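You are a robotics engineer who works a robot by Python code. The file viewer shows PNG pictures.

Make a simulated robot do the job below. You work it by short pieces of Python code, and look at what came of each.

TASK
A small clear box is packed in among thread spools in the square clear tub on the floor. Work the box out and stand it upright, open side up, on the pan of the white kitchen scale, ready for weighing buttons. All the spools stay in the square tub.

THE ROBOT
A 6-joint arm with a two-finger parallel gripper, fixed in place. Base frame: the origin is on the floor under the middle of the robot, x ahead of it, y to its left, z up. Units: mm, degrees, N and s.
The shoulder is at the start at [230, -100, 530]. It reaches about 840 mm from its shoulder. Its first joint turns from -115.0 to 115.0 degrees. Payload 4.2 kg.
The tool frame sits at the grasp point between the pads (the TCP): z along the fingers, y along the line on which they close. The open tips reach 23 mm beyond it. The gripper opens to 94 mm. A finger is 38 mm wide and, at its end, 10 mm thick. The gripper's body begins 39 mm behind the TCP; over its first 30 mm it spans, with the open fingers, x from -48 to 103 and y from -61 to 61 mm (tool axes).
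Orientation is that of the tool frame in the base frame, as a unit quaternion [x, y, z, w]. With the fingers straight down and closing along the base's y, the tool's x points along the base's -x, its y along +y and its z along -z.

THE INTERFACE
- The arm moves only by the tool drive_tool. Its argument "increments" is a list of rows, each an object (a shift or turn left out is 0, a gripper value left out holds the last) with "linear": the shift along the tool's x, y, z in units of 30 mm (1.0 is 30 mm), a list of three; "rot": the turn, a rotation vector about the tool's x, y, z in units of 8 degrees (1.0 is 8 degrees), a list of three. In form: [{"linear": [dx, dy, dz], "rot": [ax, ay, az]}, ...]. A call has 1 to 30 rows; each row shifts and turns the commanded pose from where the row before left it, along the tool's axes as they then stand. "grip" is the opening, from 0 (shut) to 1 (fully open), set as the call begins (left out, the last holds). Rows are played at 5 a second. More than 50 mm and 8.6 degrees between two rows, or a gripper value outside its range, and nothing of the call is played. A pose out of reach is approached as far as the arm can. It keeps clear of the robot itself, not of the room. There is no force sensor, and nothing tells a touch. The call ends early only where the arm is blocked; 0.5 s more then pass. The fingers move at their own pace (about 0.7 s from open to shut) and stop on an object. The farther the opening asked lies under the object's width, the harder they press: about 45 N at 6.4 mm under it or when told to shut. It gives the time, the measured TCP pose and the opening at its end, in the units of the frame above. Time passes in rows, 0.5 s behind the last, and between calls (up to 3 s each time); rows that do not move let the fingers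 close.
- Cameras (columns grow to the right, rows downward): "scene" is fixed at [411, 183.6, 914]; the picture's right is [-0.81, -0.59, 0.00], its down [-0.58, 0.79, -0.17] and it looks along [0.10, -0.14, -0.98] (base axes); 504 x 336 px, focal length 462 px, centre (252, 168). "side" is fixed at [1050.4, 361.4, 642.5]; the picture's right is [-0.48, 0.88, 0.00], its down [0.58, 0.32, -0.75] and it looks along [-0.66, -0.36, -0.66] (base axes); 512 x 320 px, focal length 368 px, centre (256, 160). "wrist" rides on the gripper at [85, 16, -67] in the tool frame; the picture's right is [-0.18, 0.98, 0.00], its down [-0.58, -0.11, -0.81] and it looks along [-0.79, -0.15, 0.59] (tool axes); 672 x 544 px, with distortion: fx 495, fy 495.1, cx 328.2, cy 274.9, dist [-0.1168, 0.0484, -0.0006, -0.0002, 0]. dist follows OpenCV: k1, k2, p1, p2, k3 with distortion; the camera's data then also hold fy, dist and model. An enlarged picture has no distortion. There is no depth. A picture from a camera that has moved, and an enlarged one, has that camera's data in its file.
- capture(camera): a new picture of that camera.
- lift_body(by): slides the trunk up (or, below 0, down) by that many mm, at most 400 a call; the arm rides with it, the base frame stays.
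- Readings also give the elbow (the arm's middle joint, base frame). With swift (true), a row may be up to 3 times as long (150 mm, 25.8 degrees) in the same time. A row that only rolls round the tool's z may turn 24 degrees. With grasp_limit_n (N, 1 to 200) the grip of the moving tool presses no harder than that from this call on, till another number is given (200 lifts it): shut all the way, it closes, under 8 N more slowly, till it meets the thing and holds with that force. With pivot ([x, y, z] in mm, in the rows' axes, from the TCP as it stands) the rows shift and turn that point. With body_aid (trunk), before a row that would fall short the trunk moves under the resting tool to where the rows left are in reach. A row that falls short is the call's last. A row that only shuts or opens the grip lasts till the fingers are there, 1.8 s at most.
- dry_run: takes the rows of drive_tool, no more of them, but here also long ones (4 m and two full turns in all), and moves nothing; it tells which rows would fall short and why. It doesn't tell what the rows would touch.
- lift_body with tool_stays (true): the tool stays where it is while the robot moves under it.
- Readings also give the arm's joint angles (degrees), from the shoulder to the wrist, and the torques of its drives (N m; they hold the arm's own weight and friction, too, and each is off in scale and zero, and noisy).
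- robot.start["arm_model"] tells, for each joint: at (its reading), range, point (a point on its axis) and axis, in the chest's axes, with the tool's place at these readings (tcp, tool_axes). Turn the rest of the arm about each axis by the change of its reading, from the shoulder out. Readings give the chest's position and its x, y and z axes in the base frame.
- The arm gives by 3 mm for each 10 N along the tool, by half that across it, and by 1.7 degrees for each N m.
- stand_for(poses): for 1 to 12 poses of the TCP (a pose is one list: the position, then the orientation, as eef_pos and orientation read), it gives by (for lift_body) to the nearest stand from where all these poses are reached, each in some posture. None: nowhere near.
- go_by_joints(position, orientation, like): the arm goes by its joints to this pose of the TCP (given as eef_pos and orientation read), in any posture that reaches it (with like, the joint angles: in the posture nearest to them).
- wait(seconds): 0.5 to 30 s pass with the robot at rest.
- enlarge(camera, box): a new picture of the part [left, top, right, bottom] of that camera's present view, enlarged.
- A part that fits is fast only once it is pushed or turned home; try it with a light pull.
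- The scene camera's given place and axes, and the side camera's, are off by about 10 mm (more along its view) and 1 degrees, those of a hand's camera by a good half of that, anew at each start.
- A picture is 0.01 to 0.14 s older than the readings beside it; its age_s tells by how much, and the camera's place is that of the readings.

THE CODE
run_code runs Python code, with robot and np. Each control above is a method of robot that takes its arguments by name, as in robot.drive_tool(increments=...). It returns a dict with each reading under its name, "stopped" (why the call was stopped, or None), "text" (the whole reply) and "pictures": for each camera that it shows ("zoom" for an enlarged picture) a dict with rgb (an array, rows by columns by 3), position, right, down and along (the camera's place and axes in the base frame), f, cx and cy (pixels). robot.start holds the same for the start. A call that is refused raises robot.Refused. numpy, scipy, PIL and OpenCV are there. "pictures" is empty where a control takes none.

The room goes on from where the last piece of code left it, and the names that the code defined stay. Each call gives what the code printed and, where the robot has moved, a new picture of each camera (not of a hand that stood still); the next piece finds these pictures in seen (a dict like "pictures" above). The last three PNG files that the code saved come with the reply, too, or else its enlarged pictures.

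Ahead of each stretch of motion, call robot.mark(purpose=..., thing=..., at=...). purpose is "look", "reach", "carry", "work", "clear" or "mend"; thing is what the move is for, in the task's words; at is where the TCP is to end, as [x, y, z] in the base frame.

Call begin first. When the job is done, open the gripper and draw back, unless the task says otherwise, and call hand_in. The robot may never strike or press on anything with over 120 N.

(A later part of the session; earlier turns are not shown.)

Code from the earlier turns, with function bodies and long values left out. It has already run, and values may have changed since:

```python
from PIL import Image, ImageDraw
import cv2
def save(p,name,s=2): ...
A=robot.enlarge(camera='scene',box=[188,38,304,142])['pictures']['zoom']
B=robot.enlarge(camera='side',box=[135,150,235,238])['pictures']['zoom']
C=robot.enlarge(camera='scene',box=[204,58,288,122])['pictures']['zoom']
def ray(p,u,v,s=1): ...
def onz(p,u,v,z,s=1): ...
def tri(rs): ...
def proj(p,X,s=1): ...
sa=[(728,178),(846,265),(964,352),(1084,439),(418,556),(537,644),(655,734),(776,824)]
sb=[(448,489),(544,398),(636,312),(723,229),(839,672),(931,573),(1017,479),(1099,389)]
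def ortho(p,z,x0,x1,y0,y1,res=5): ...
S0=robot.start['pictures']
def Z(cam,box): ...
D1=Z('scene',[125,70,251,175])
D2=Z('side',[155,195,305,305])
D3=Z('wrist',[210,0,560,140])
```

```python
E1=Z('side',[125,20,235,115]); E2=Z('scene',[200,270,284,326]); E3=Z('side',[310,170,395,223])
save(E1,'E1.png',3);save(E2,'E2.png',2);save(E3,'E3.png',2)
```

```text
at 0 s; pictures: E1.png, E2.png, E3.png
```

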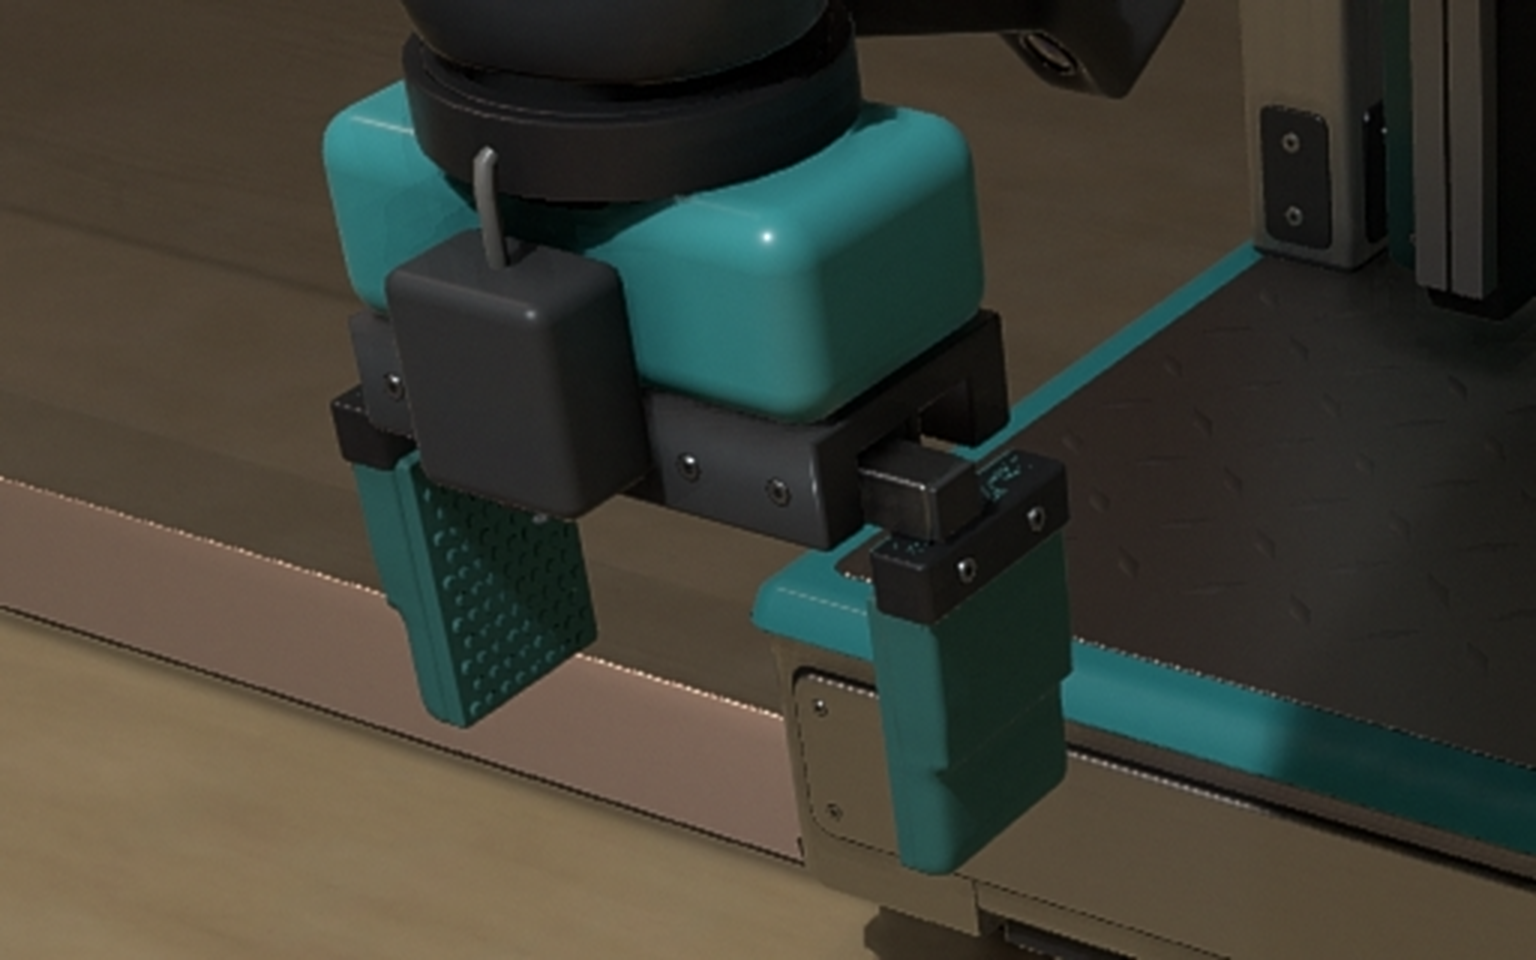

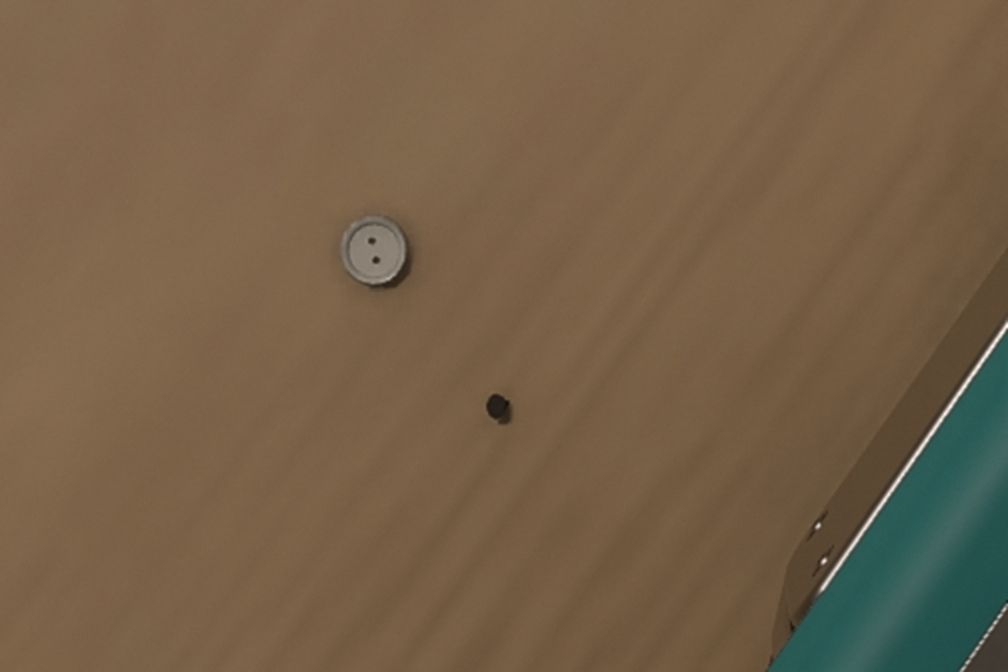

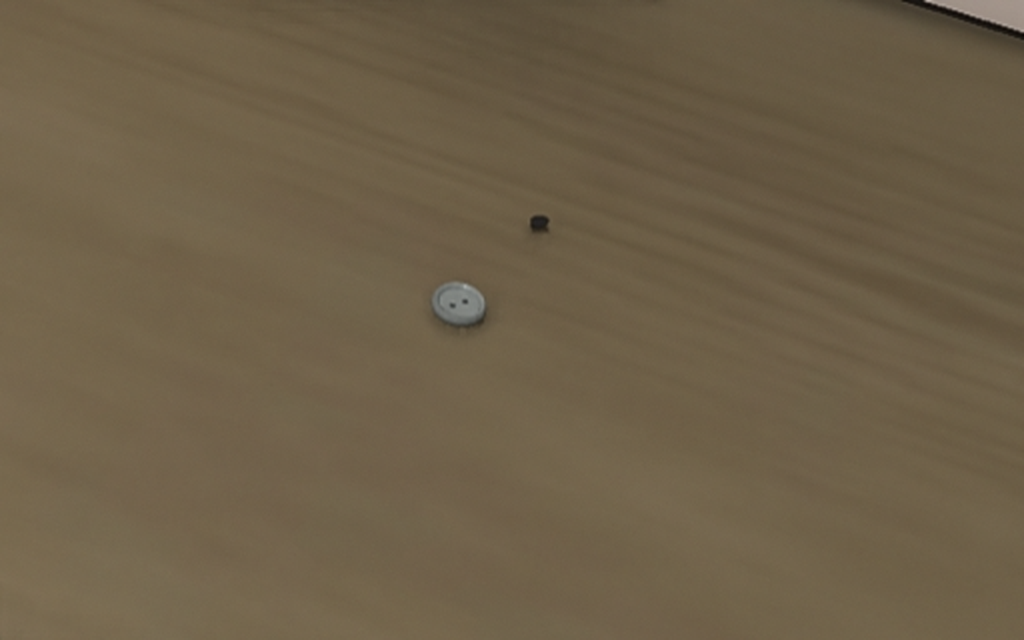

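```python
from scipy.spatial.transform import Rotation as Rot
from scipy.optimize import least_squares
def pose_of(r): return np.array(r['eef_pos'],float), Rot.from_quat(r['orientation']).as_matrix()
P0=pose_of(robot.start)
def corr(p,cam,c,pose=None):
    q=dict(p); t=c[:3]; R=Rot.from_rotvec(np.radians(c[3:])).as_matrix()
    if cam=='wrist':
        Rt=pose[1]; t=Rt@t; R=Rt@R@Rt.T
    q['position']=np.array(p['position'])+t
    for k in('right','down','along'): q[k]=R@np.array(p[k])
    return q
obs=[] # name, pic, cam, pose, u,v,s, sigma(px in upscaled)
def ob(n,p,cam,uv,s,sig=2,pose=None): obs.append((n,p,cam,pose,np.array(uv,float),s,sig))
for i,(a,b) in enumerate(zip(sa,sb)):
    ob(f'sp{i}',A,'scene',a,3);ob(f'sp{i}',B,'side',b,3)
ob('sp0',D3,'wrist',(133,58),2,2,P0)
for n,a,b,c in [('f0',(270,66),(206,863),(916,527)),('f1',(309,331),(478,785),(1101,343)),('f2',(347,497),(641,723),(1227,200))]:
    ob(n,D1,'scene',a,3);ob(n,D2,'side',b,3);ob(n,D3,'wrist',c,2,2,P0)
ob('b0',E2,'scene',(374,250),2);ob('b0',E3,'side',(459,303),2)
ob('b1',E2,'scene',(497,406),2);ob('b1',E3,'side',(539,221),2)
for n,a,b in [('sc0',(668,643),(768,396)),('sc1',(902,811),(890,222)),('sc2',(833,906),(973,258)),('sc3',(598,736),(853,433)),('sc4',(893,901),(963,219))]:
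    ob(n,D1,'scene',a,3);ob(n,D2,'side',b,3)
ob('sc5',S0['scene'],'scene',(550,585),3,1.5);ob('sc5',D2,'side',(1229,302),3)
ob('T',D1,'scene',(537,616),3);ob('T',D2,'side',(755,491),3)
ob('scr0',A,'scene',(286,133),3);ob('scr0',E1,'side',(966,570),3)
ob('scr1',A,'scene',(407,219),3);ob('scr1',E1,'side',(1036,518),3)
known={}
def tp(pose,v): return pose[0]+pose[1]@np.array(v,float)
known['tA']=tp(P0,[-19,-46.85,23]);known['tB']=tp(P0,[19,-46.85,23]);known['tC']=tp(P0,[19,46.85,23]);known['tD']=tp(P0,[-19,46.85,23])
ob('tA',E1,'side',(466,728),3,6);ob('tB',E1,'side',(597,638),3,6)
W0=S0['wrist']
ob('tB',W0,'wrist',(265,352),2,8,P0);ob('tA',W0,'wrist',(384,530),2,8,P0);ob('tC',W0,'wrist',(1090,230),2,8,P0);ob('tD',W0,'wrist',(1048,455),2,8,P0)
extra=[]
def BA(verbose=True):
    names=sorted({o[0] for o in obs if o[0] not in known})
    X0=[tri([ray(o[1],*o[4],o[5]) for o in obs if o[0]==n])[0] for n in names]
    def un(x):
        cs={'scene':x[0:6],'side':x[6:12],'wrist':x[12:18]}
        pts=dict(zip(names,x[18:].reshape(-1,3)));pts.update(known);return cs,pts
    def res(x):
        cs,pts=un(x);r=[]
        for n,p,cam,pose,uv,s,sig in obs:
            r+=list((proj(corr(p,cam,cs[cam],pose),pts[n],s)[0]-uv)/sig)
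        for cam,(st,sr) in {'scene':(8,.7),'side':(8,.7),'wrist':(4,.45)}.items():
            r+=list(cs[cam][:3]/st)+list(cs[cam][3:]/sr)
        for n in names:
            if n[0]=='f': r.append((pts[n][2]-0.4)/0.4)
            if n in('b0','b1'): r.append((pts[n][2]-2)/1)
        z=np.array([pts[f'sp{i}'][2] for i in range(8)]);r+=list((z-z.mean())/0.3)
        z=np.array([pts[f'sc{i}'][2] for i in range(6)]);r+=list((z-z.mean())/0.3)
        a=P0[1].T@(pts['scr0']-P0[0]);b=P0[1].T@(pts['scr1']-P0[0]);r+=[(a[0]+b[0])/1.0,(a[1]-b[1])/.5,(a[2]-b[2])/.5]
        for e in extra: r+=list(e(pts))
        return np.array(r)
    so=least_squares(res,np.r_[np.zeros(18),np.ravel(X0)])
    cs,pts=un(so.x)
    if verbose:
        print('cost',so.cost,len(so.fun)-len(so.x));print(cs)
        cov=np.linalg.inv(so.jac.T@so.jac);sd=np.sqrt(np.diag(cov))[18:].reshape(-1,3)
        for n,s in zip(names,sd):print(n,pts[n],s)
        for i,o in enumerate(obs):
            if np.abs(so.fun[2*i:2*i+2]).max()>1.5: print('res',o[0],o[2],so.fun[2*i:2*i+2])
    return cs,pts
cs,pts=BA()
```

```text
cost 10.258783420505495 64
{'scene': array([ -2.4,  -7.4, -17.7,   0.5,  -0.4,  -0.1]), 'side': array([-5.8, -0.6,  3.5, -0.2,  0.3, -0.5]), 'wrist': array([ 3.1, -3.3,  1.9, -0.3,  0.4, -0.3])}
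T [683.7 104.8  19.4] [1.4 1.8 0.8]
b0 [401.4 268.4   1.8] [1.8 2.4 0.7]
b1 [371.8 275.9   2. ] [1.9 2.5 0.8]
f0 [810.   42.1   0.4] [1.6 2.  0.4]
f1 [766.9  83.    0.3] [1.6 2.  0.3]
f2 [737.6 106.5   0.4] [1.5 1.9 0.3]
sc0 [658.8  93.4  18.6] [1.3 1.8 0.6]
sc1 [599.   92.9  18.6] [1.2 1.7 0.6]
sc2 [598.7 116.6  18.5] [1.2 1.8 0.6]
sc3 [658.5 116.8  18.6] [1.3 1.8 0.6]
sc4 [589.4 108.7  18.6] [1.2 1.8 0.6]
sc5 [582.  178.4  18.6] [1.5 2.  0.6]
scr0 [610.8  25.3 355.8] [0.5 1.2 1.1]
scr1 [591.1  25.5 355.8] [0.5 1.2 1.1]
sp0 [ 648.4 -105.3   47.4] [1.1 1.2 0.7]
sp1 [ 618.3 -104.6   47.4] [1.1 1.2 0.8]
sp2 [ 588.4 -103.6   47.4] [1.  1.2 0.8]
sp3 [ 558.4 -103.    47.4] [1.  1.3 0.8]
sp4 [650.9  -5.6  47.4] [1.1 1.4 0.7]
sp5 [620.9  -4.8  47.4] [1.  1.4 0.7]
sp6 [591.1  -3.9  47.4] [1.  1.4 0.7]
sp7 [561.1  -3.2  47.4] [0.9 1.4 0.7]
at 0 s; pictures: none, as the robot has not moved
```

```python
Ac=corr(A,'scene',cs['scene']);Bc=corr(B,'side',cs['side']);Cc=corr(C,'scene',cs['scene'])
def grid(img,x0,x1,y0,y1,res):
    im=Image.fromarray(img);d=ImageDraw.Draw(im)
    for x in range(int(np.ceil(x0/10))*10,int(x1),10):
        v=(x1-x)*res;d.line([(0,v),(12,v)],fill=(255,255,0));d.text((14,v-5),str(x),fill=(255,255,0))
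        for y in range(int(np.ceil(y0/10))*10,int(y1),10):
            u=(y1-y)*res;d.ellipse([u-1,v-1,u+1,v+1],fill=(0,255,255))
    for y in range(int(np.ceil(y0/10))*10,int(y1),10):
        u=(y1-y)*res;d.line([(u,0),(u,12)],fill=(255,255,0));d.text((u-8,14),str(y),fill=(255,255,0))
    return im
bx=(515,700,-145,35)
for z,n in((40,'o40'),(63,'o63')):
    a=ortho(Ac,z,*bx,res=5);b=ortho(Bc,z,*bx,res=5)
    im=Image.new('RGB',(1800,925));im.paste(grid(a,*bx,5),(0,0));im.paste(grid(b,*bx,5),(900,0));im.save(n+'.png')
```

```text
at 0 s; pictures: o40.png, o63.png
```

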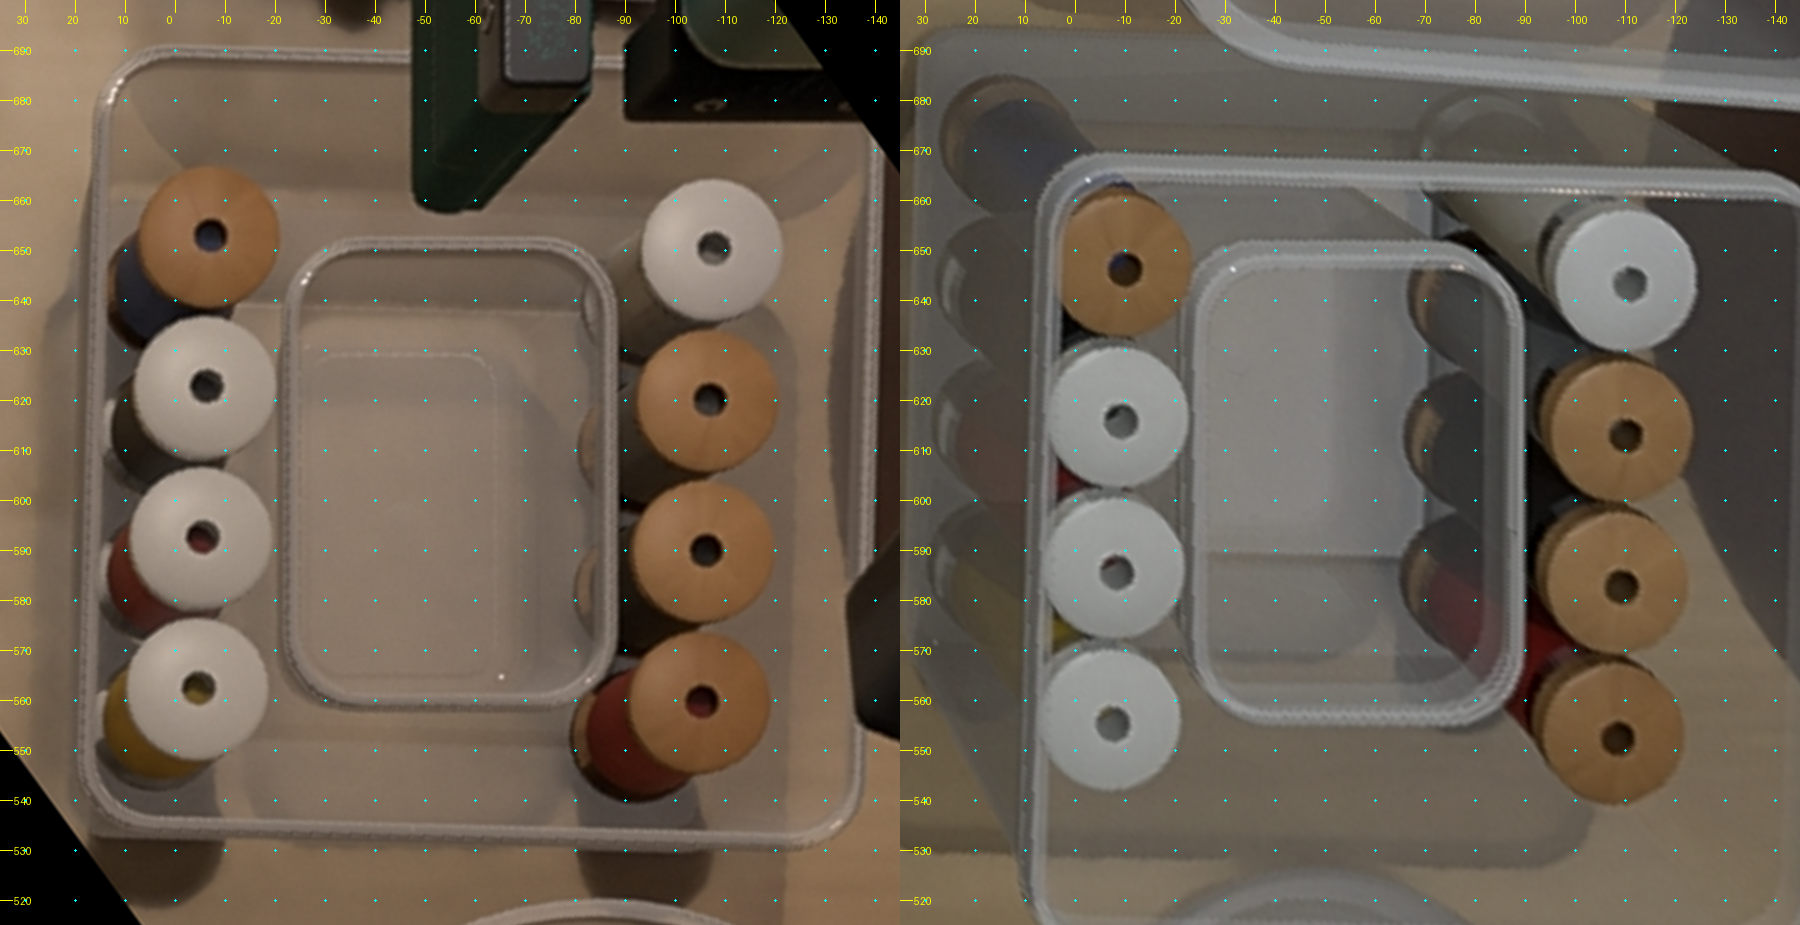

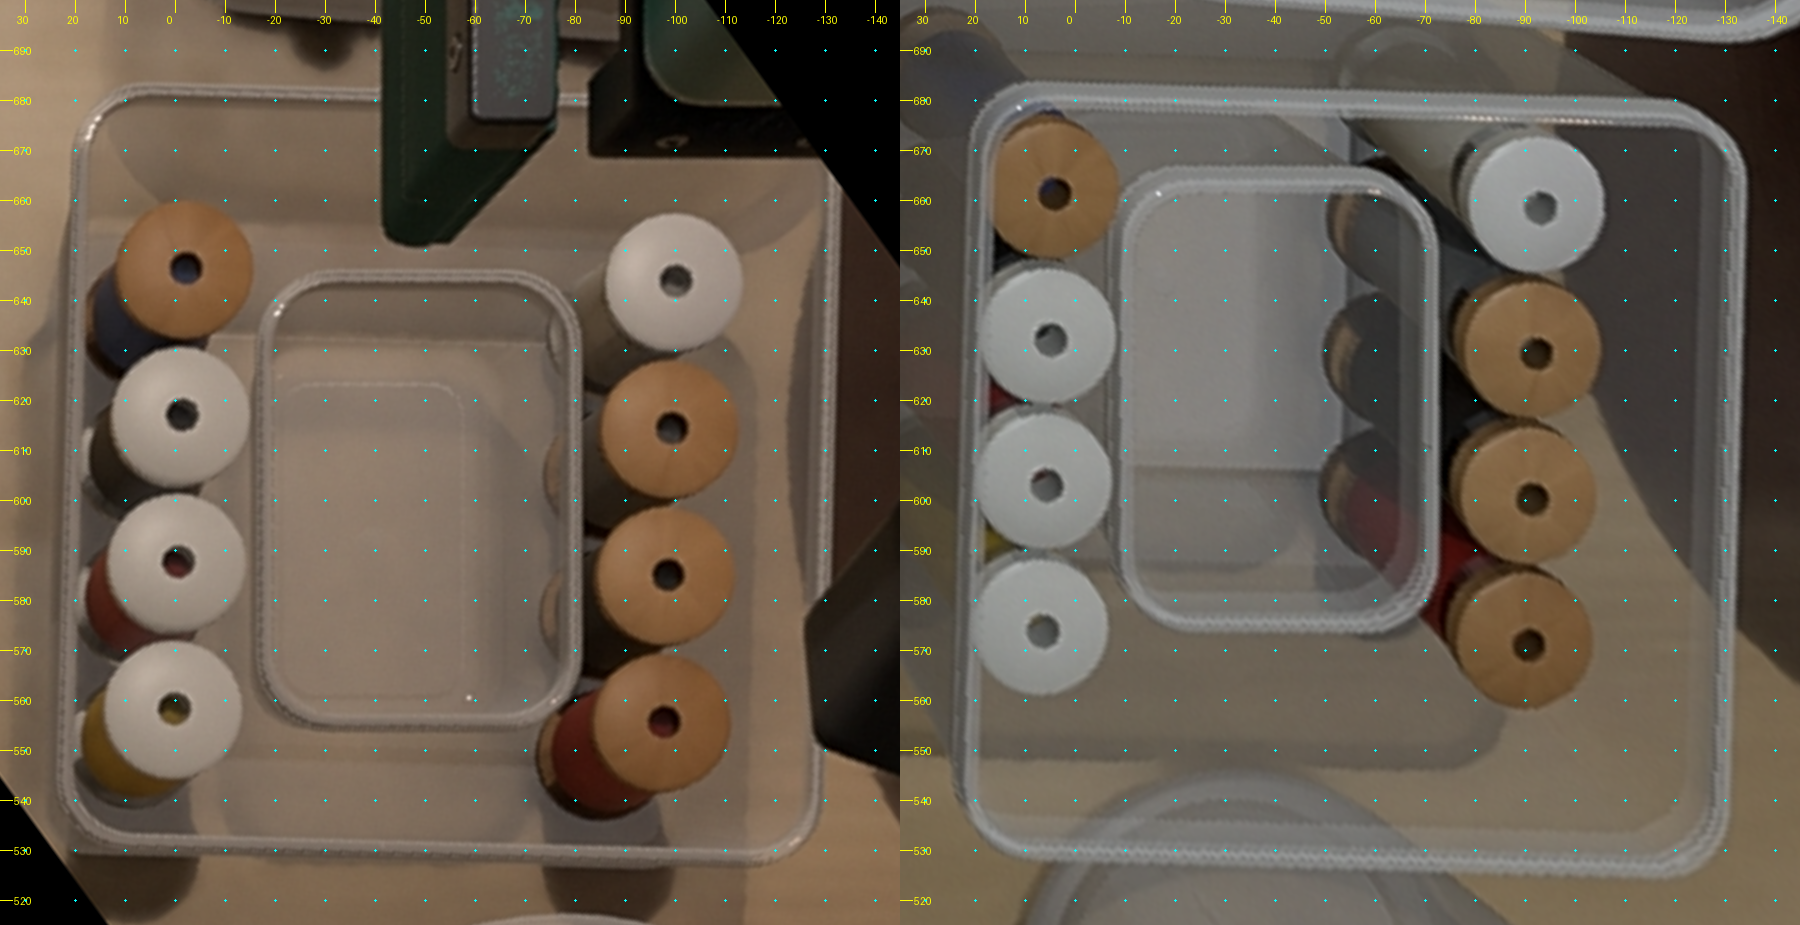

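```python
Sc=corr(S0['scene'],'scene',cs['scene']);Sd=corr(S0['side'],'side',cs['side']);D3c=corr(D3,'wrist',cs['wrist'],P0);E1c=corr(E1,'side',cs['side'])
# cup rim: fit circle
def fitcirc(obsl,x0):
    def res(x):
        r=[]
        for p,u,v,s in obsl:
            X=onz(p,u,v,x[2],s);r.append(np.hypot(X[0]-x[0],X[1]-x[1])-x[3])
        return r
    so=least_squares(res,x0);return so.x,np.abs(so.fun).max()
print('cup',fitcirc([(Sc,850,375,3),(Sc,960,267,3),(Sc,1076,375,3),(Sc,963,487,3),(Sd,566,425,3),(Sd,650,370,3),(Sd,731,415,3),(Sd,645,474,3)],[450,-30,80,65]))
print('basket',fitcirc([(Sc,880,119,3),(Sc,1000,75,3),(Sc,1055,5,3),(Sc,760,100,3),(Sd,65,530,3),(Sd,310,371,3),(Sd,449,465,3),(Sd,200,616,3),(Sd,150,412,3)],[700,-270,90,130]))
print('black tub corner',tri([ray(Sd,505,670,3),ray(D3c,745,390,2),ray(Sc,535,210,3)]))
# finger outline on plane x_tool=-19 (base +x face)
def onplane(p,u,v,s,n,X0):
    o,d=ray(p,u,v,s);return o+d*((X0-o)@n)/(d@n)
for uv in [(902,860),(940,874),(938,770),(950,768),(935,622),(878,612),(872,555),(928,565),(466,728),(428,716),(402,608),(388,602),(354,465),(397,468),(828,550),(822,432)]:
    X=onplane(E1c,*uv,3,np.array([1,0,0.]),tp(P0,[-19,0,0]));print(uv,P0[1].T@(X-P0[0]))
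# scale outline
for uv in [(470,362),(678,500),(478,766),(285,612),(490,560)]: print(onz(Sc,*uv,18.6,3))
bx2=(530,730,50,300)
grid(ortho(Sc,18.6,*bx2,res=4),*bx2,4).save('sc.png')
bx=(545,665,-100,-10)
a=ortho(Cc,3,*bx,res=8);b=ortho(Bc,3,*bx,res=8)
def enh(a):
    g=cv2.cvtColor(a,cv2.COLOR_RGB2GRAY);g=cv2.GaussianBlur(g,(0,0),1.5);g=cv2.createCLAHE(6,(4,4)).apply(g);return np.dstack([g]*3)
im=Image.new('RGB',(1440,960));im.paste(grid(enh(a),*bx,8),(0,0));im.paste(grid(enh(b),*bx,8),(720,0));im.save('bot.png')
```

```text
cup (array([446.2, -72.4,  77.5,  69.4]), np.float64(1.451042597848442))
basket (array([ 669.8, -270.1,  104.2,  138.4]), np.float64(4.426554705177551))
black tub corner (array([718.3,  -4.4,  79.6]), [np.float64(4.0098776243193), np.float64(4.736278229711399), np.float64(4.157672779141559)])
(902, 860) [-19.   49.   21.5]
(940, 874) [-19.   56.8  21.9]
(938, 770) [-19.   59.1   1. ]
(950, 768) [-19.   61.6  -0.1]
(935, 622) [-19.1  62.2 -27.3]
(878, 612) [-19.1  50.8 -26.1]
(872, 555) [-19.1  51.1 -36.4]
(928, 565) [-19.1  62.1 -37.4]
(466, 728) [-19.  -46.3  22.3]
(428, 716) [-19.  -55.1  22.2]
(402, 608) [-19.  -55.6   0.6]
(388, 602) [-19.  -58.7   0.2]
(354, 465) [-19.1 -59.4 -25.9]
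(397, 468) [-19.1 -49.3 -27.7]
(828, 550) [-19.1  42.3 -35. ]
(822, 432) [-19.1  44.4 -56. ]
[715.   93.   18.6]
[549.5  86.   18.6]
[549.2 294.7  18.6]
[708.3 291.9  18.6]
[623.3 188.3  18.6]
at 0 s; pictures: sc.png, bot.png
```

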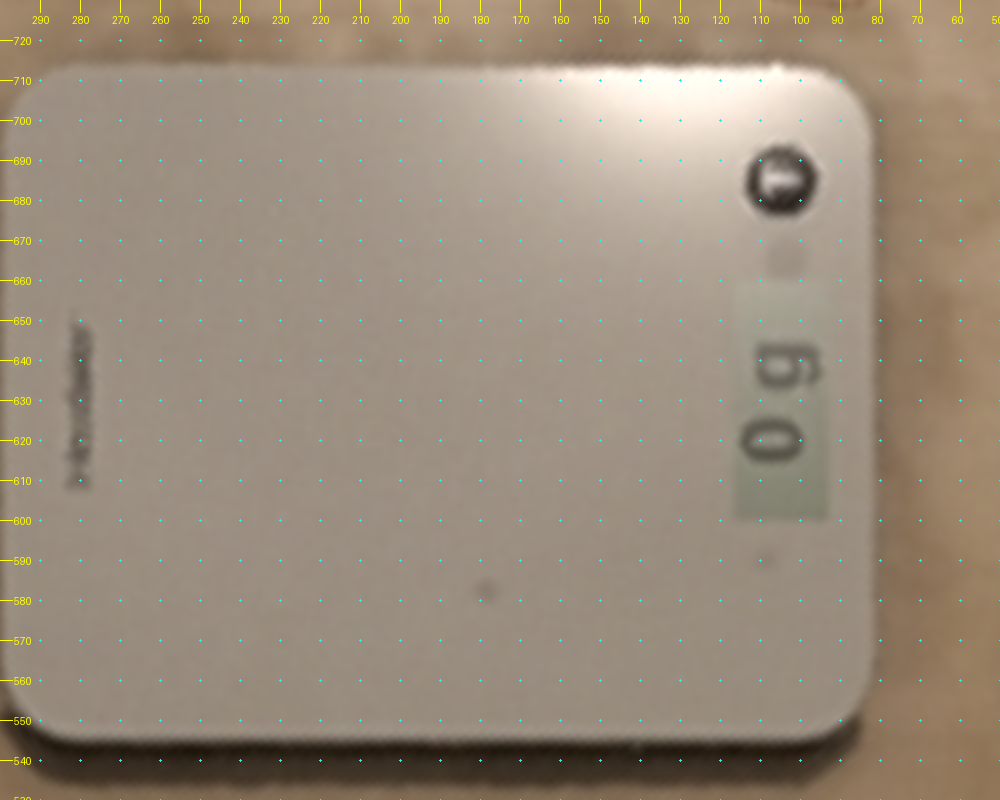

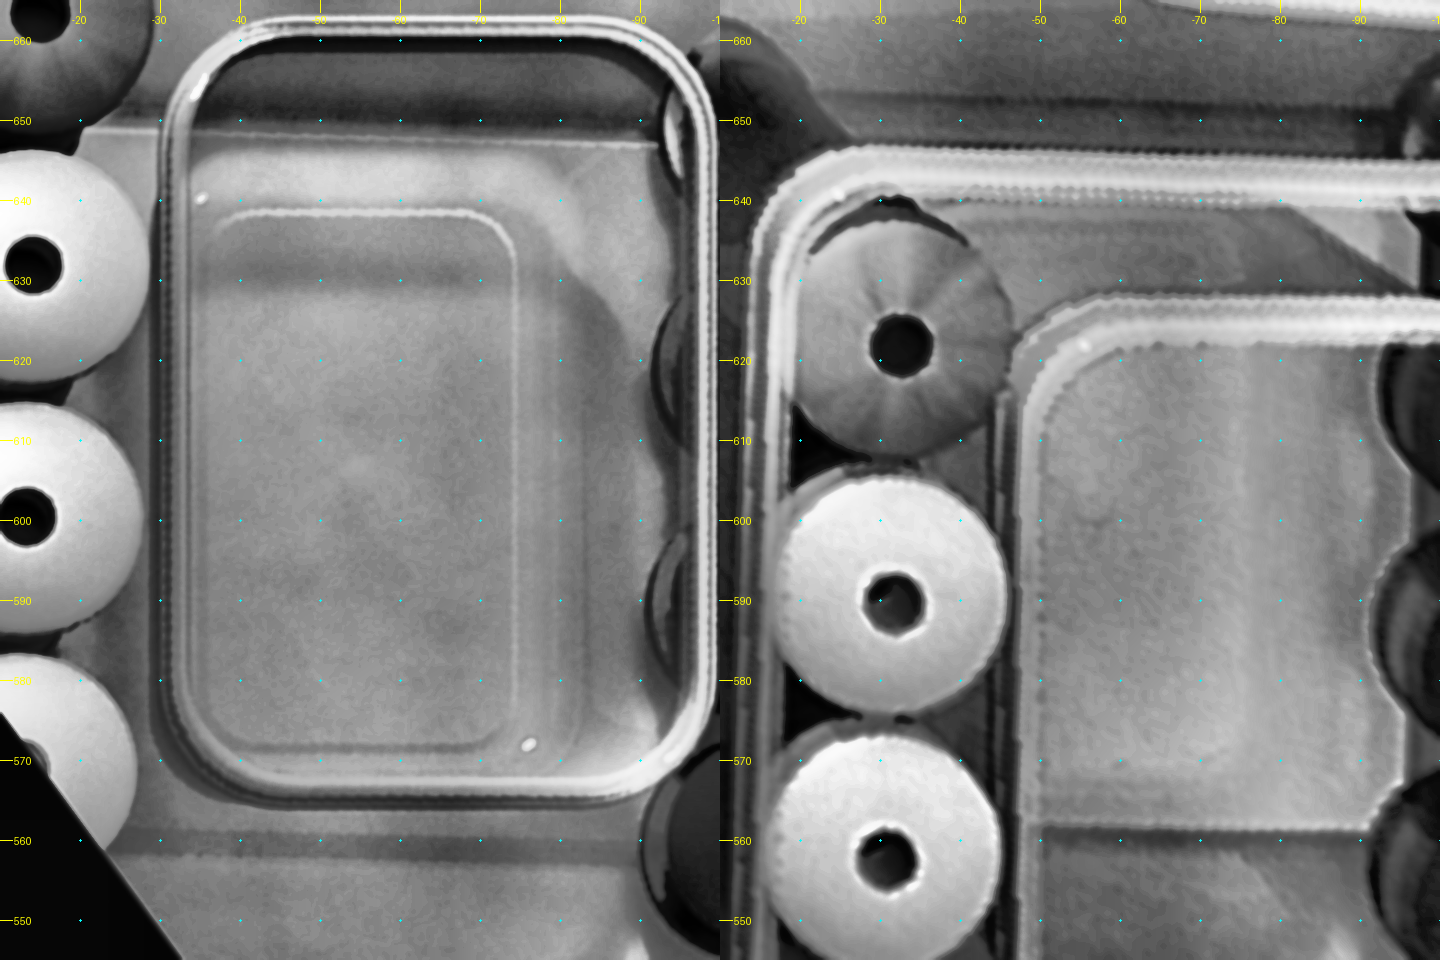

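```python
def Rtool(tilt=5.0,yaw=0.0):
    R0=np.array([[0,1,0],[1,0,0],[0,0,-1.]]).T  # tool x=+y, y=+x, z=-z
    return Rot.from_euler('z',yaw,degrees=True).as_matrix()@Rot.from_euler('y',tilt,degrees=True).as_matrix()@R0
def prof(n,a=0.25):
    t=(np.arange(n)+0.5)/n; v=np.minimum(1,np.minimum(t,1-t)/a); return np.cumsum(v)/v.sum()
def line(p0,R0,p1,R1,n,a=0.25):
    rv=Rot.from_matrix(R0.T@R1).as_rotvec()
    return [(p0+(p1-p0)*s,R0@Rot.from_rotvec(rv*s).as_matrix()) for s in prof(n,a)]
def rows(p,R,poses):
    out=[]
    for q,Q in poses:
        out.append({'linear':list(map(float,R.T@(q-p)/30)),'rot':list(map(float,np.degrees(Rot.from_matrix(R.T@Q).as_rotvec())/8))});p,R=q,Q
    return out
Rg=Rtool(5,0)
print(np.round(Rg,3).tolist())
rimpt=np.array([650.6,-55.0,41.0])
G=rimpt-Rg[:,2]*6   # tips 17 mm below the rim
PRE=G-Rg[:,2]*58
print(G,PRE)
rw=rows(*P0,line(*P0,PRE,Rg,15))
print(max(np.linalg.norm(r['rot']) for r in rw)*8,max(np.linalg.norm(r['linear']) for r in rw)*30)
print(robot.dry_run(increments=rw)['text'])
rw2=rows(*P0,[(PRE,Rg),(G,Rg),(G+[0,0,80],Rg),(np.array([675,197,110.]),Rg),(np.array([675,197,63.]),Rg)])
print(robot.dry_run(increments=rw2)['text'])
```

```text
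[[0.0, 0.996, -0.087], [1.0, 0.0, 0.0], [0.0, -0.087, -0.996]]
[651.1 -55.   47. ] [656.2 -55.  104.8]
7.998289763948917 20.071295074624736
every row is in reach
every row is in reach
at 0 s; pictures: scene, wrist, side
```

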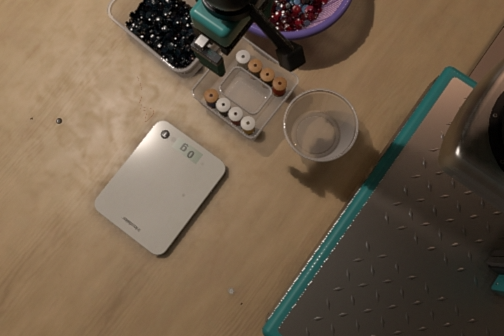

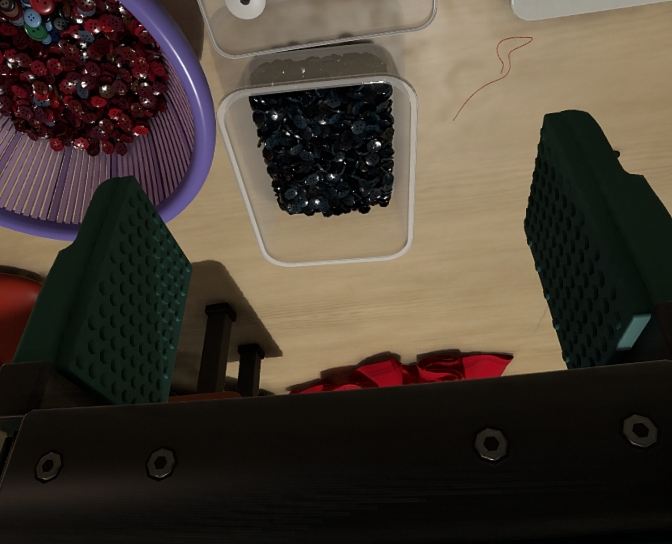

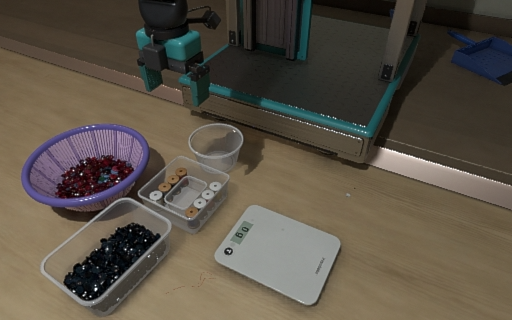

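```python
robot.mark(purpose='reach',thing='small clear box',at=[float(v) for v in PRE])
r1=robot.drive_tool(increments=rw,grip=13/94)
print(r1['text']);P1=pose_of(r1);cmd=(PRE,Rg)
print(P1[0]-PRE,np.degrees(Rot.from_matrix(P1[1]@Rg.T).as_rotvec()))
```

```text
t: 3.3
eef_pos: [658.2, -55.7, 105.0]
orientation: [0.706, 0.707, -0.032, -0.033]
gripper_width: 12.7
joint angles: [-5.6, 76.3, 0.0, 92.2, -0.6, 16.8, 95.6]
joint torques: [1.73, -31.32, -1.1, -1.85, -0.17, 0.18, -0.11]
elbow: [579.4, -65.8, 578.2]
joints allow a turn about the tool's z of: [70.0, -260.0]
trunk travel left (down, up): [-125.0, 865.0]
chest position: [229.1, 0.1, 530.0]
chest axes: [[1.0, 0.0, 0.0009], [0.0, 1.0, 0.0002], [-0.0009, -0.0002, 1.0]]
[ 2.  -0.7  0.2] [0.1 0.3 0.1]
at 3 s; pictures: scene, wrist, side
```

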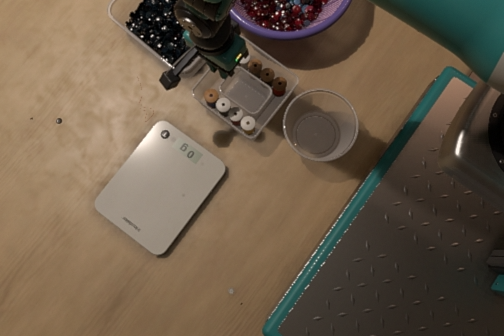

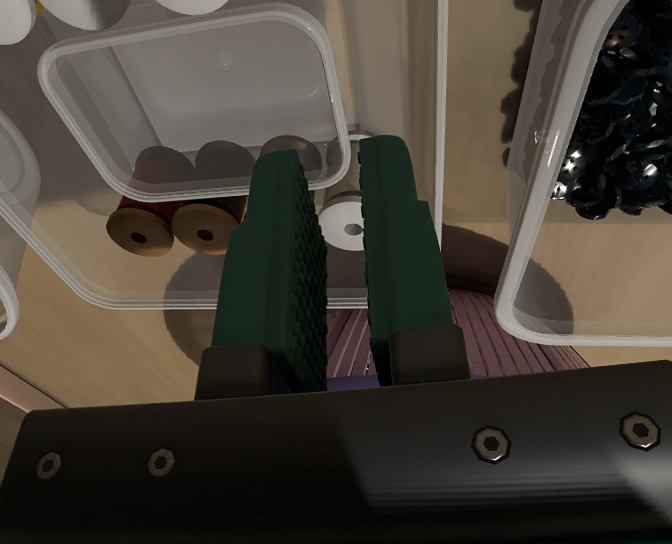

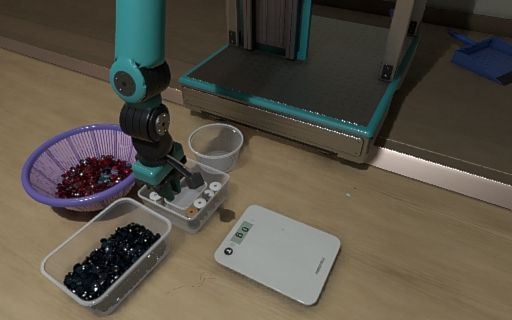

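```python
rc=robot.capture(camera='wrist');print(rc.get('eef_pos'),rc.get('orientation'))
W1=rc['pictures']['wrist'];P1=pose_of(rc) if 'eef_pos' in rc else P1
F1=Z('side',[135,150,235,238]);F2=Z('scene',[160,10,290,120])
save(W1,'W1.png',2);save(F1,'F1.png',3);save(F2,'F2.png',3)
```

```text
None None
at 3 s; pictures: W1.png, F1.png, F2.png
```

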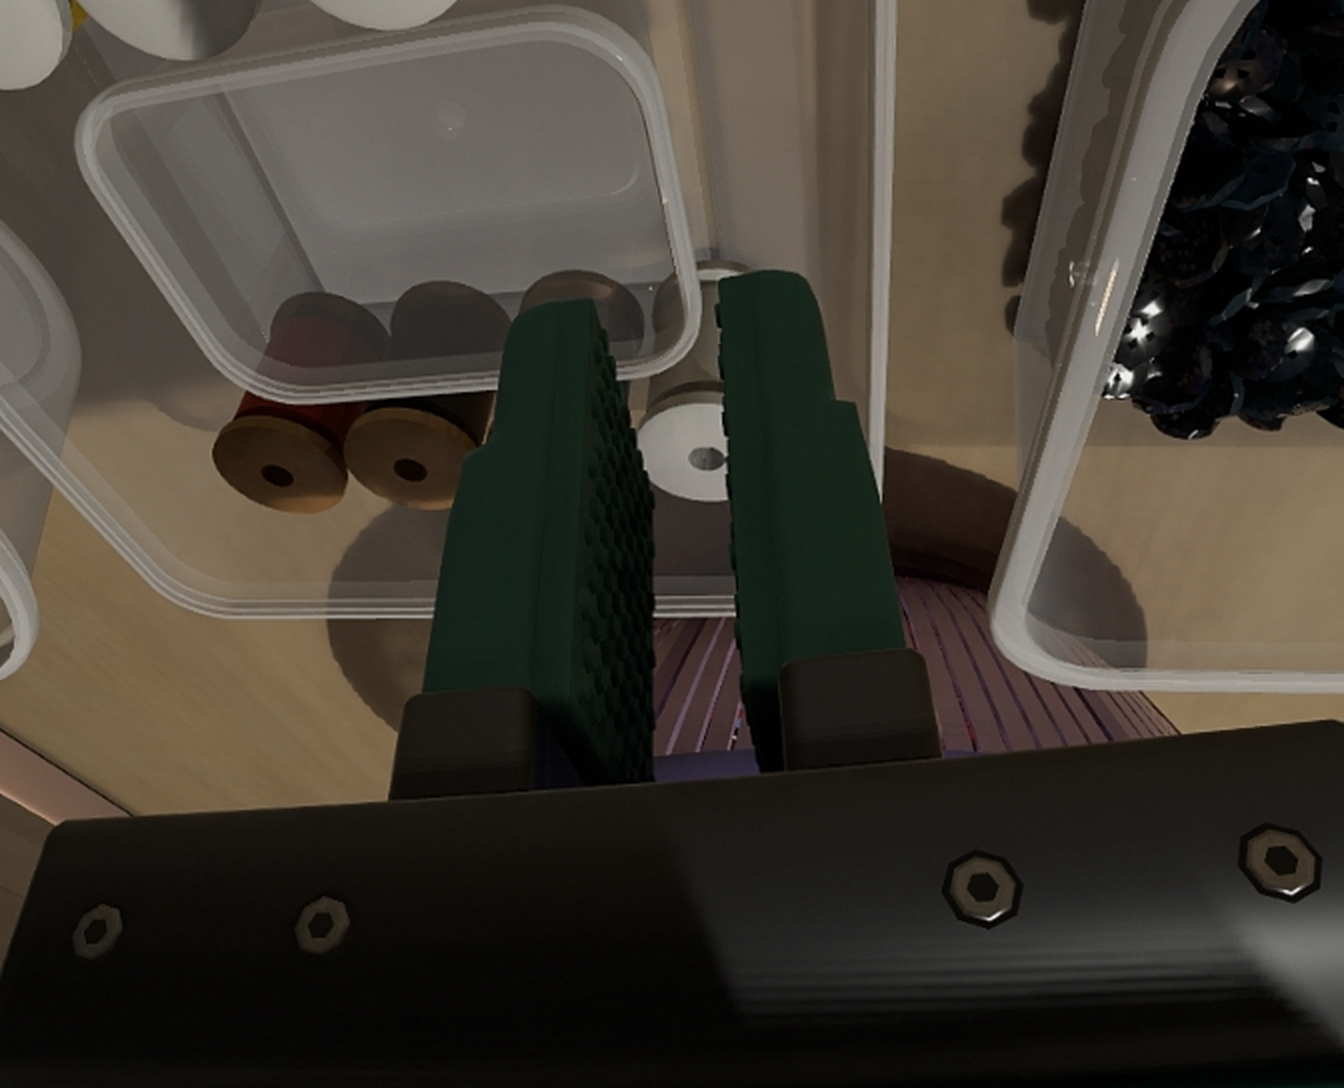

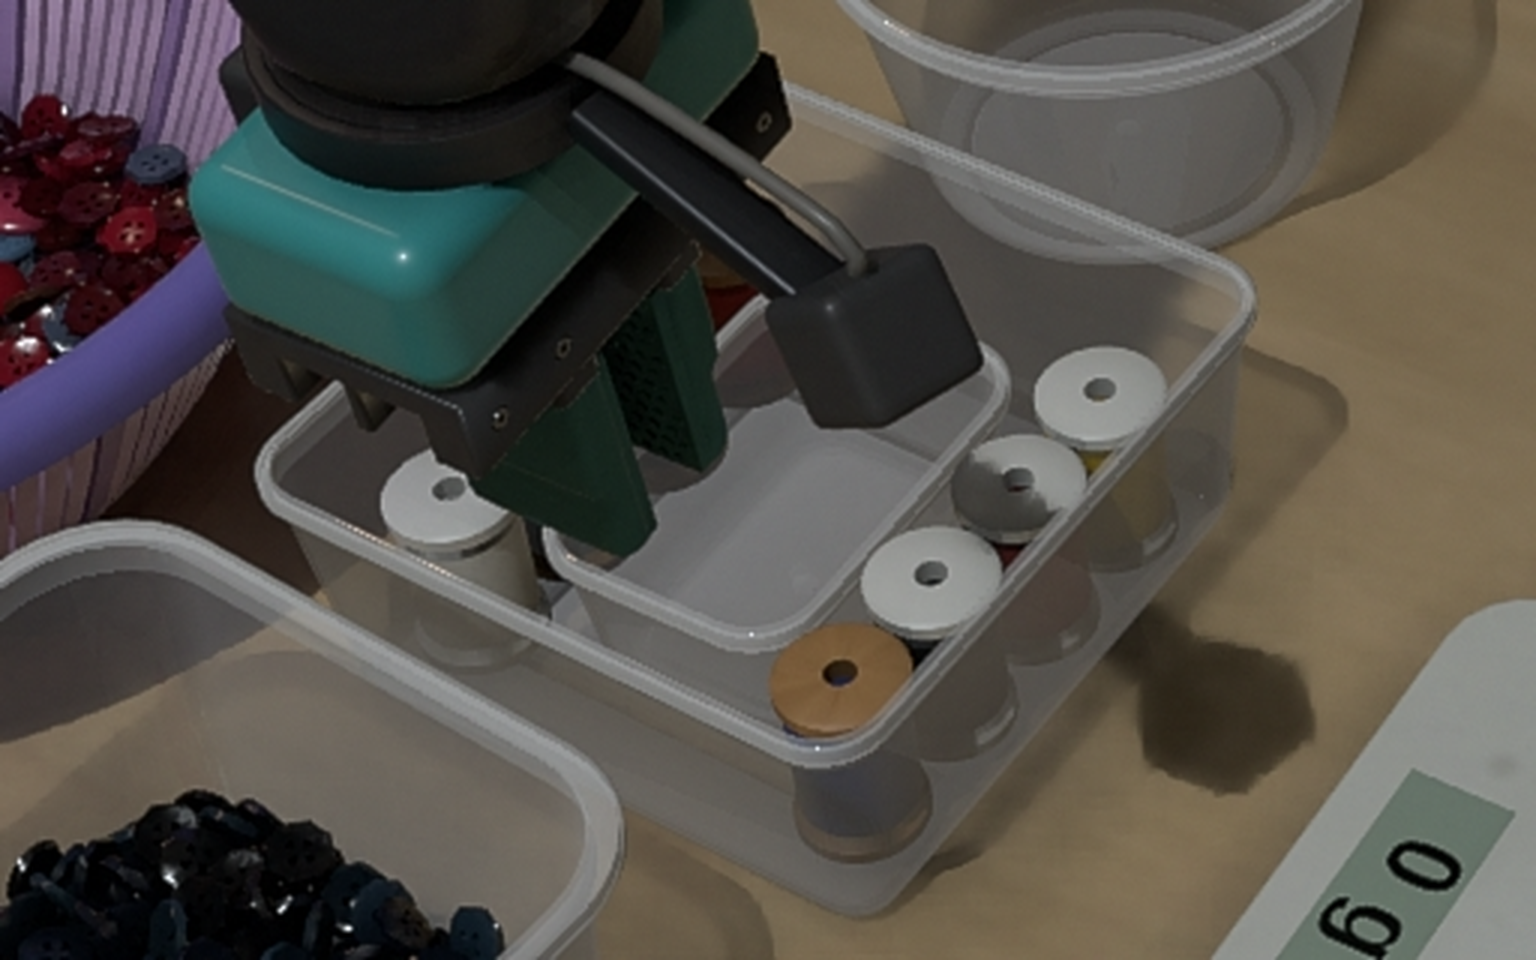

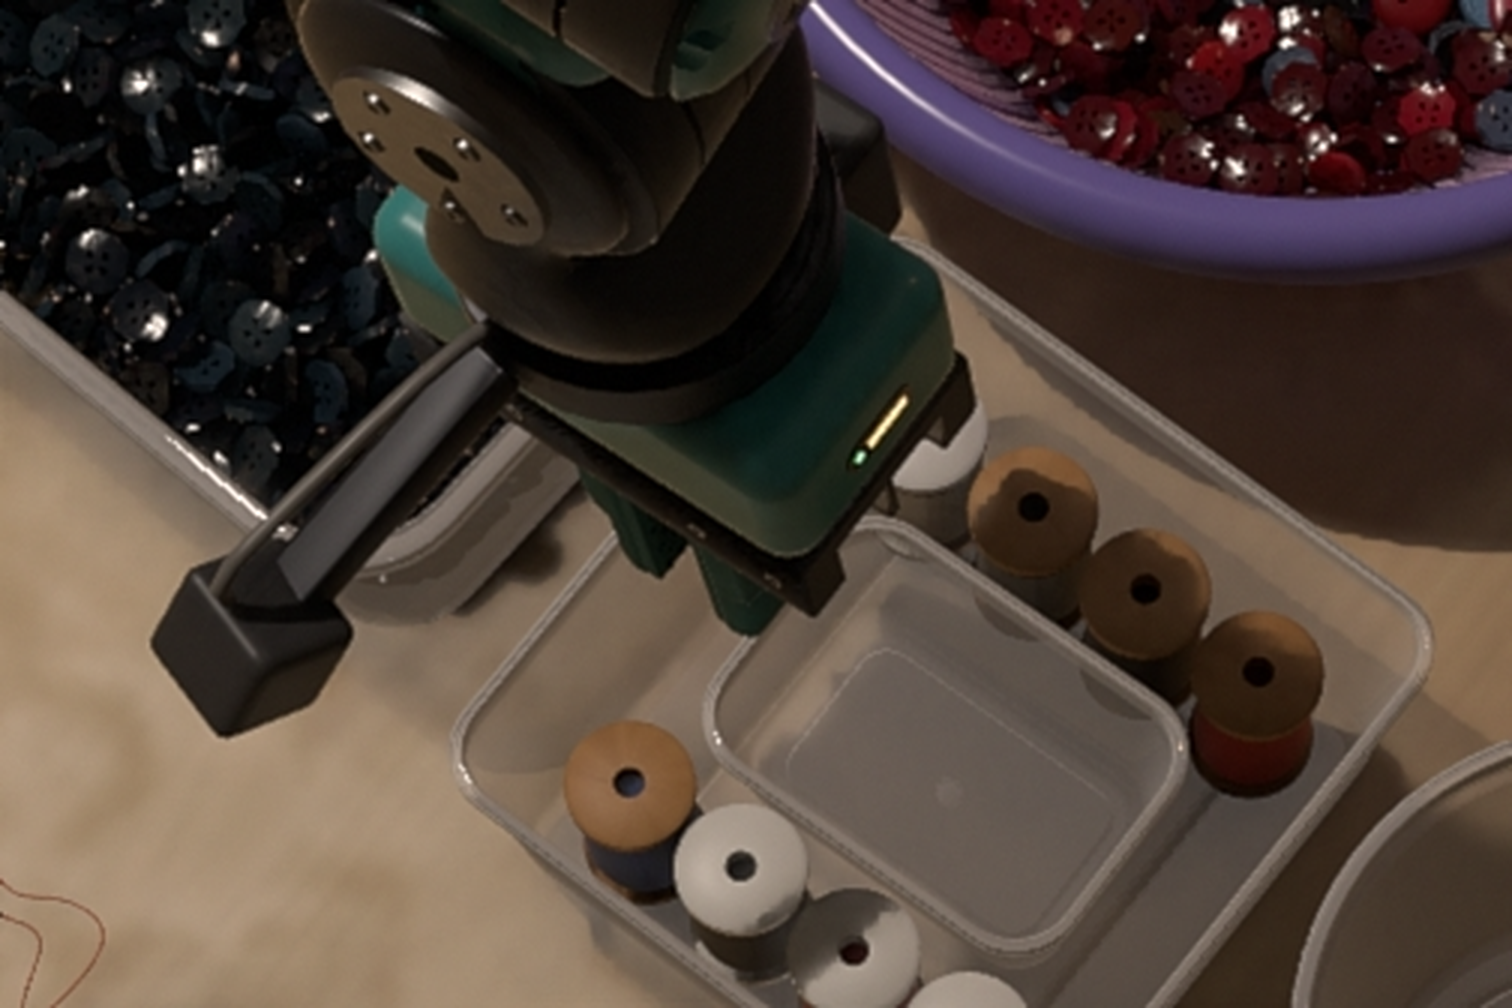

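```python
print(W1['position'],r1['pictures']['wrist']['position'], P1[1].T@(W1['position']-P1[0]), P0[1].T@(W0['position']-P0[0]))
np.set_printoptions(precision=2,suppress=True)
# more exact tool pose from the wrist camera's data
def camR(p): return np.array([p['right'],p['down'],p['along']]).T
Rtc=P0[1].T@camR(W0)
R1=camR(W1)@Rtc.T; print(np.degrees(Rot.from_matrix(R1@P1[1].T).as_rotvec()))
P1=(P1[0],Rot.from_matrix(R1).as_matrix())
for n,uv in [('sp3',(278,475)),('sp2',(409,469)),('sp0',(706,458))]: ob(n,W1,'wrist',uv,2,2,P1)
for n,uv in [('r0',(97,932)),('r1',(322,926)),('r2',(982,888)),('r3',(1280,861))]: ob(n,W1,'wrist',uv,2,2,P1)
ob('r3',F1,'side',(500,418),3);ob('r2',F1,'side',(563,347),3);ob('r0',F1,'side',(764,121),3)
ob('r0',F2,'scene',(772,580),3,3);ob('r1',F2,'scene',(698,531),3,3)
known['tE']=tp(P1,[19,-6.35,23]);known['tF']=tp(P1,[19,6.35,23])
ob('tE',W1,'wrist',(594,298),2,8,P1);ob('tF',W1,'wrist',(718,279),2,8,P1)
ob('tE',F1,'side',(702,472),3,6)
def sym(pts):
    a=[P1[1].T@(pts[f'r{i}']-P1[0]) for i in range(4)]
    r=[(a[0][1]+a[3][1])/.3,(a[1][1]+a[2][1])/.3]
    for i in(1,2,3): r+=[(a[i][0]-a[0][0])/.2,(a[i][2]-a[0][2])/.2]
    return r
extra.append(sym)
cs,pts=BA()
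for i in range(4):print(P1[1].T@(pts[f'r{i}']-P1[0]))
W1c=corr(W1,'wrist',cs['wrist'],P1);Ac=corr(A,'scene',cs['scene']);Bc=corr(B,'side',cs['side']);Cc=corr(C,'scene',cs['scene'])
bx=(545,725,-125,5)
for z,n in((41,'o40'),(63,'o63')):
    a=ortho(Ac,z,*bx,res=6);b=ortho(W1c,z,*bx,res=6)
    im=Image.new('RGB',(1560,1080));im.paste(grid(a,*bx,6),(0,0));im.paste(grid(b,*bx,6),(780,0));im.save(n+'.png')
```

```text
Traceback (most recent call last):
  File "code13", line 1, in <module>
    print(W1['position'],r1['pictures']['wrist']['position'], P1[1].T@(W1['position']-P1[0]), P0[1].T@(W0['position']-P0[0]))
                         ~~~~~~~~~~~~~~^^^^^^^^^
KeyError: 'wrist'
at 3 s; pictures: none, as the robot has not moved
```

```python
np.set_printoptions(precision=2,suppress=True)
print(rc['text'],W1['position'], P1[1].T@(W1['position']-P1[0]), P0[1].T@(W0['position']-P0[0]))
def camR(p): return np.array([p['right'],p['down'],p['along']]).T
Rtc=P0[1].T@camR(W0)
R1=camR(W1)@Rtc.T; print(np.degrees(Rot.from_matrix(R1@P1[1].T).as_rotvec()))
P1=(P1[0],Rot.from_matrix(R1).as_matrix())
for n,uv in [('sp3',(278,475)),('sp2',(409,469)),('sp0',(706,458))]: ob(n,W1,'wrist',uv,2,2,P1)
for n,uv in [('r0',(97,932)),('r1',(322,926)),('r2',(982,888)),('r3',(1280,861))]: ob(n,W1,'wrist',uv,2,2,P1)
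ob('r3',F1,'side',(500,418),3);ob('r2',F1,'side',(563,347),3);ob('r0',F1,'side',(764,121),3)
ob('r0',F2,'scene',(772,580),3,3);ob('r1',F2,'scene',(698,531),3,3)
known['tE']=tp(P1,[19,-6.35,23]);known['tF']=tp(P1,[19,6.35,23])
ob('tE',W1,'wrist',(594,298),2,8,P1);ob('tF',W1,'wrist',(718,279),2,8,P1)
ob('tE',F1,'side',(702,472),3,6)
def sym(pts):
    a=[P1[1].T@(pts[f'r{i}']-P1[0]) for i in range(4)]
    r=[(a[0][1]+a[3][1])/.3,(a[1][1]+a[2][1])/.3]
    for i in(1,2,3): r+=[(a[i][0]-a[0][0])/.2,(a[i][2]-a[0][2])/.2]
    return r
extra.append(sym)
cs,pts=BA()
for i in range(4):print(P1[1].T@(pts[f'r{i}']-P1[0]))
W1c=corr(W1,'wrist',cs['wrist'],P1);Ac=corr(A,'scene',cs['scene']);Bc=corr(B,'side',cs['side']);Cc=corr(C,'scene',cs['scene'])
bx=(545,725,-125,5)
for z,n in((41,'o40'),(63,'o63')):
    a=ortho(Ac,z,*bx,res=6);b=ortho(W1c,z,*bx,res=6)
    im=Image.new('RGB',(1560,1080));im.paste(grid(a,*bx,6),(0,0));im.paste(grid(b,*bx,6),(780,0));im.save(n+'.png')
```

```text
taken [679.4  29.  170.4] [ 84.77  15.23 -66.96] [ 84.56  15.9  -67.87]
[0.   0.01 0.07]
cost 24.959189432974345 90
{'scene': array([ -7.9 ,  -8.3 , -15.89,   0.69,  -0.87,  -0.23]), 'side': array([ 2.27,  0.6 ,  2.28, -0.37,  0.57, -0.78]), 'wrist': array([ 4.73, -2.27,  0.71, -0.28, -0.04, -0.02])}
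T [687.09 105.28  18.66] [0.69 0.73 0.79]
b0 [403.97 270.48   1.09] [1.31 1.17 0.69]
b1 [374.3  278.07   1.38] [1.37 1.24 0.71]
f0 [814.04  42.03   0.5 ] [0.67 0.9  0.35]
f1 [770.83  83.34   0.25] [0.69 0.82 0.34]
f2 [741.36 107.02   0.33] [0.72 0.77 0.34]
r0 [623.07 -28.8  156.48] [0.29 0.51 0.52]
r1 [640.89 -28.77 154.81] [0.22 0.54 0.53]
r2 [684.08 -28.61 150.88] [0.22 0.53 0.52]
r3 [701.83 -28.59 149.23] [0.3  0.53 0.52]
sc0 [662.02  93.84  17.75] [0.65 0.68 0.53]
sc1 [601.85  93.62  17.76] [0.65 0.65 0.54]
sc2 [601.63 117.43  17.63] [0.71 0.68 0.54]
sc3 [661.79 117.44  17.75] [0.71 0.71 0.53]
sc4 [592.2  109.45  17.71] [0.7  0.68 0.54]
sc5 [585.15 179.48  17.75] [1.   0.84 0.56]
scr0 [611.4   24.07 354.08] [0.44 0.9  0.94]
scr1 [591.42  24.29 354.16] [0.46 0.89 0.94]
sp0 [ 650.15 -105.82   46.75] [0.39 0.45 0.49]
sp1 [ 620.16 -104.79   46.74] [0.52 0.55 0.53]
sp2 [ 590.02 -103.75   46.81] [0.48 0.51 0.52]
sp3 [ 560.06 -103.03   46.77] [0.53 0.53 0.52]
sp4 [653.51  -5.51  46.66] [0.44 0.57 0.51]
sp5 [623.27  -4.62  46.66] [0.44 0.55 0.51]
sp6 [593.28  -3.59  46.68] [0.46 0.55 0.52]
sp7 [563.08  -2.81  46.66] [0.48 0.57 0.52]
res tB side [ 1.58 -0.82]
res tC wrist [-2.15 -0.8 ]
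res tD wrist [-1.64 -0.19]
[ 27.07 -39.64 -48.  ]
[ 27.05 -21.74 -47.98]
[ 27.09  21.62 -48.03]
[ 27.07  39.45 -48.02]
at 3 s; pictures: o40.png, o63.png
```

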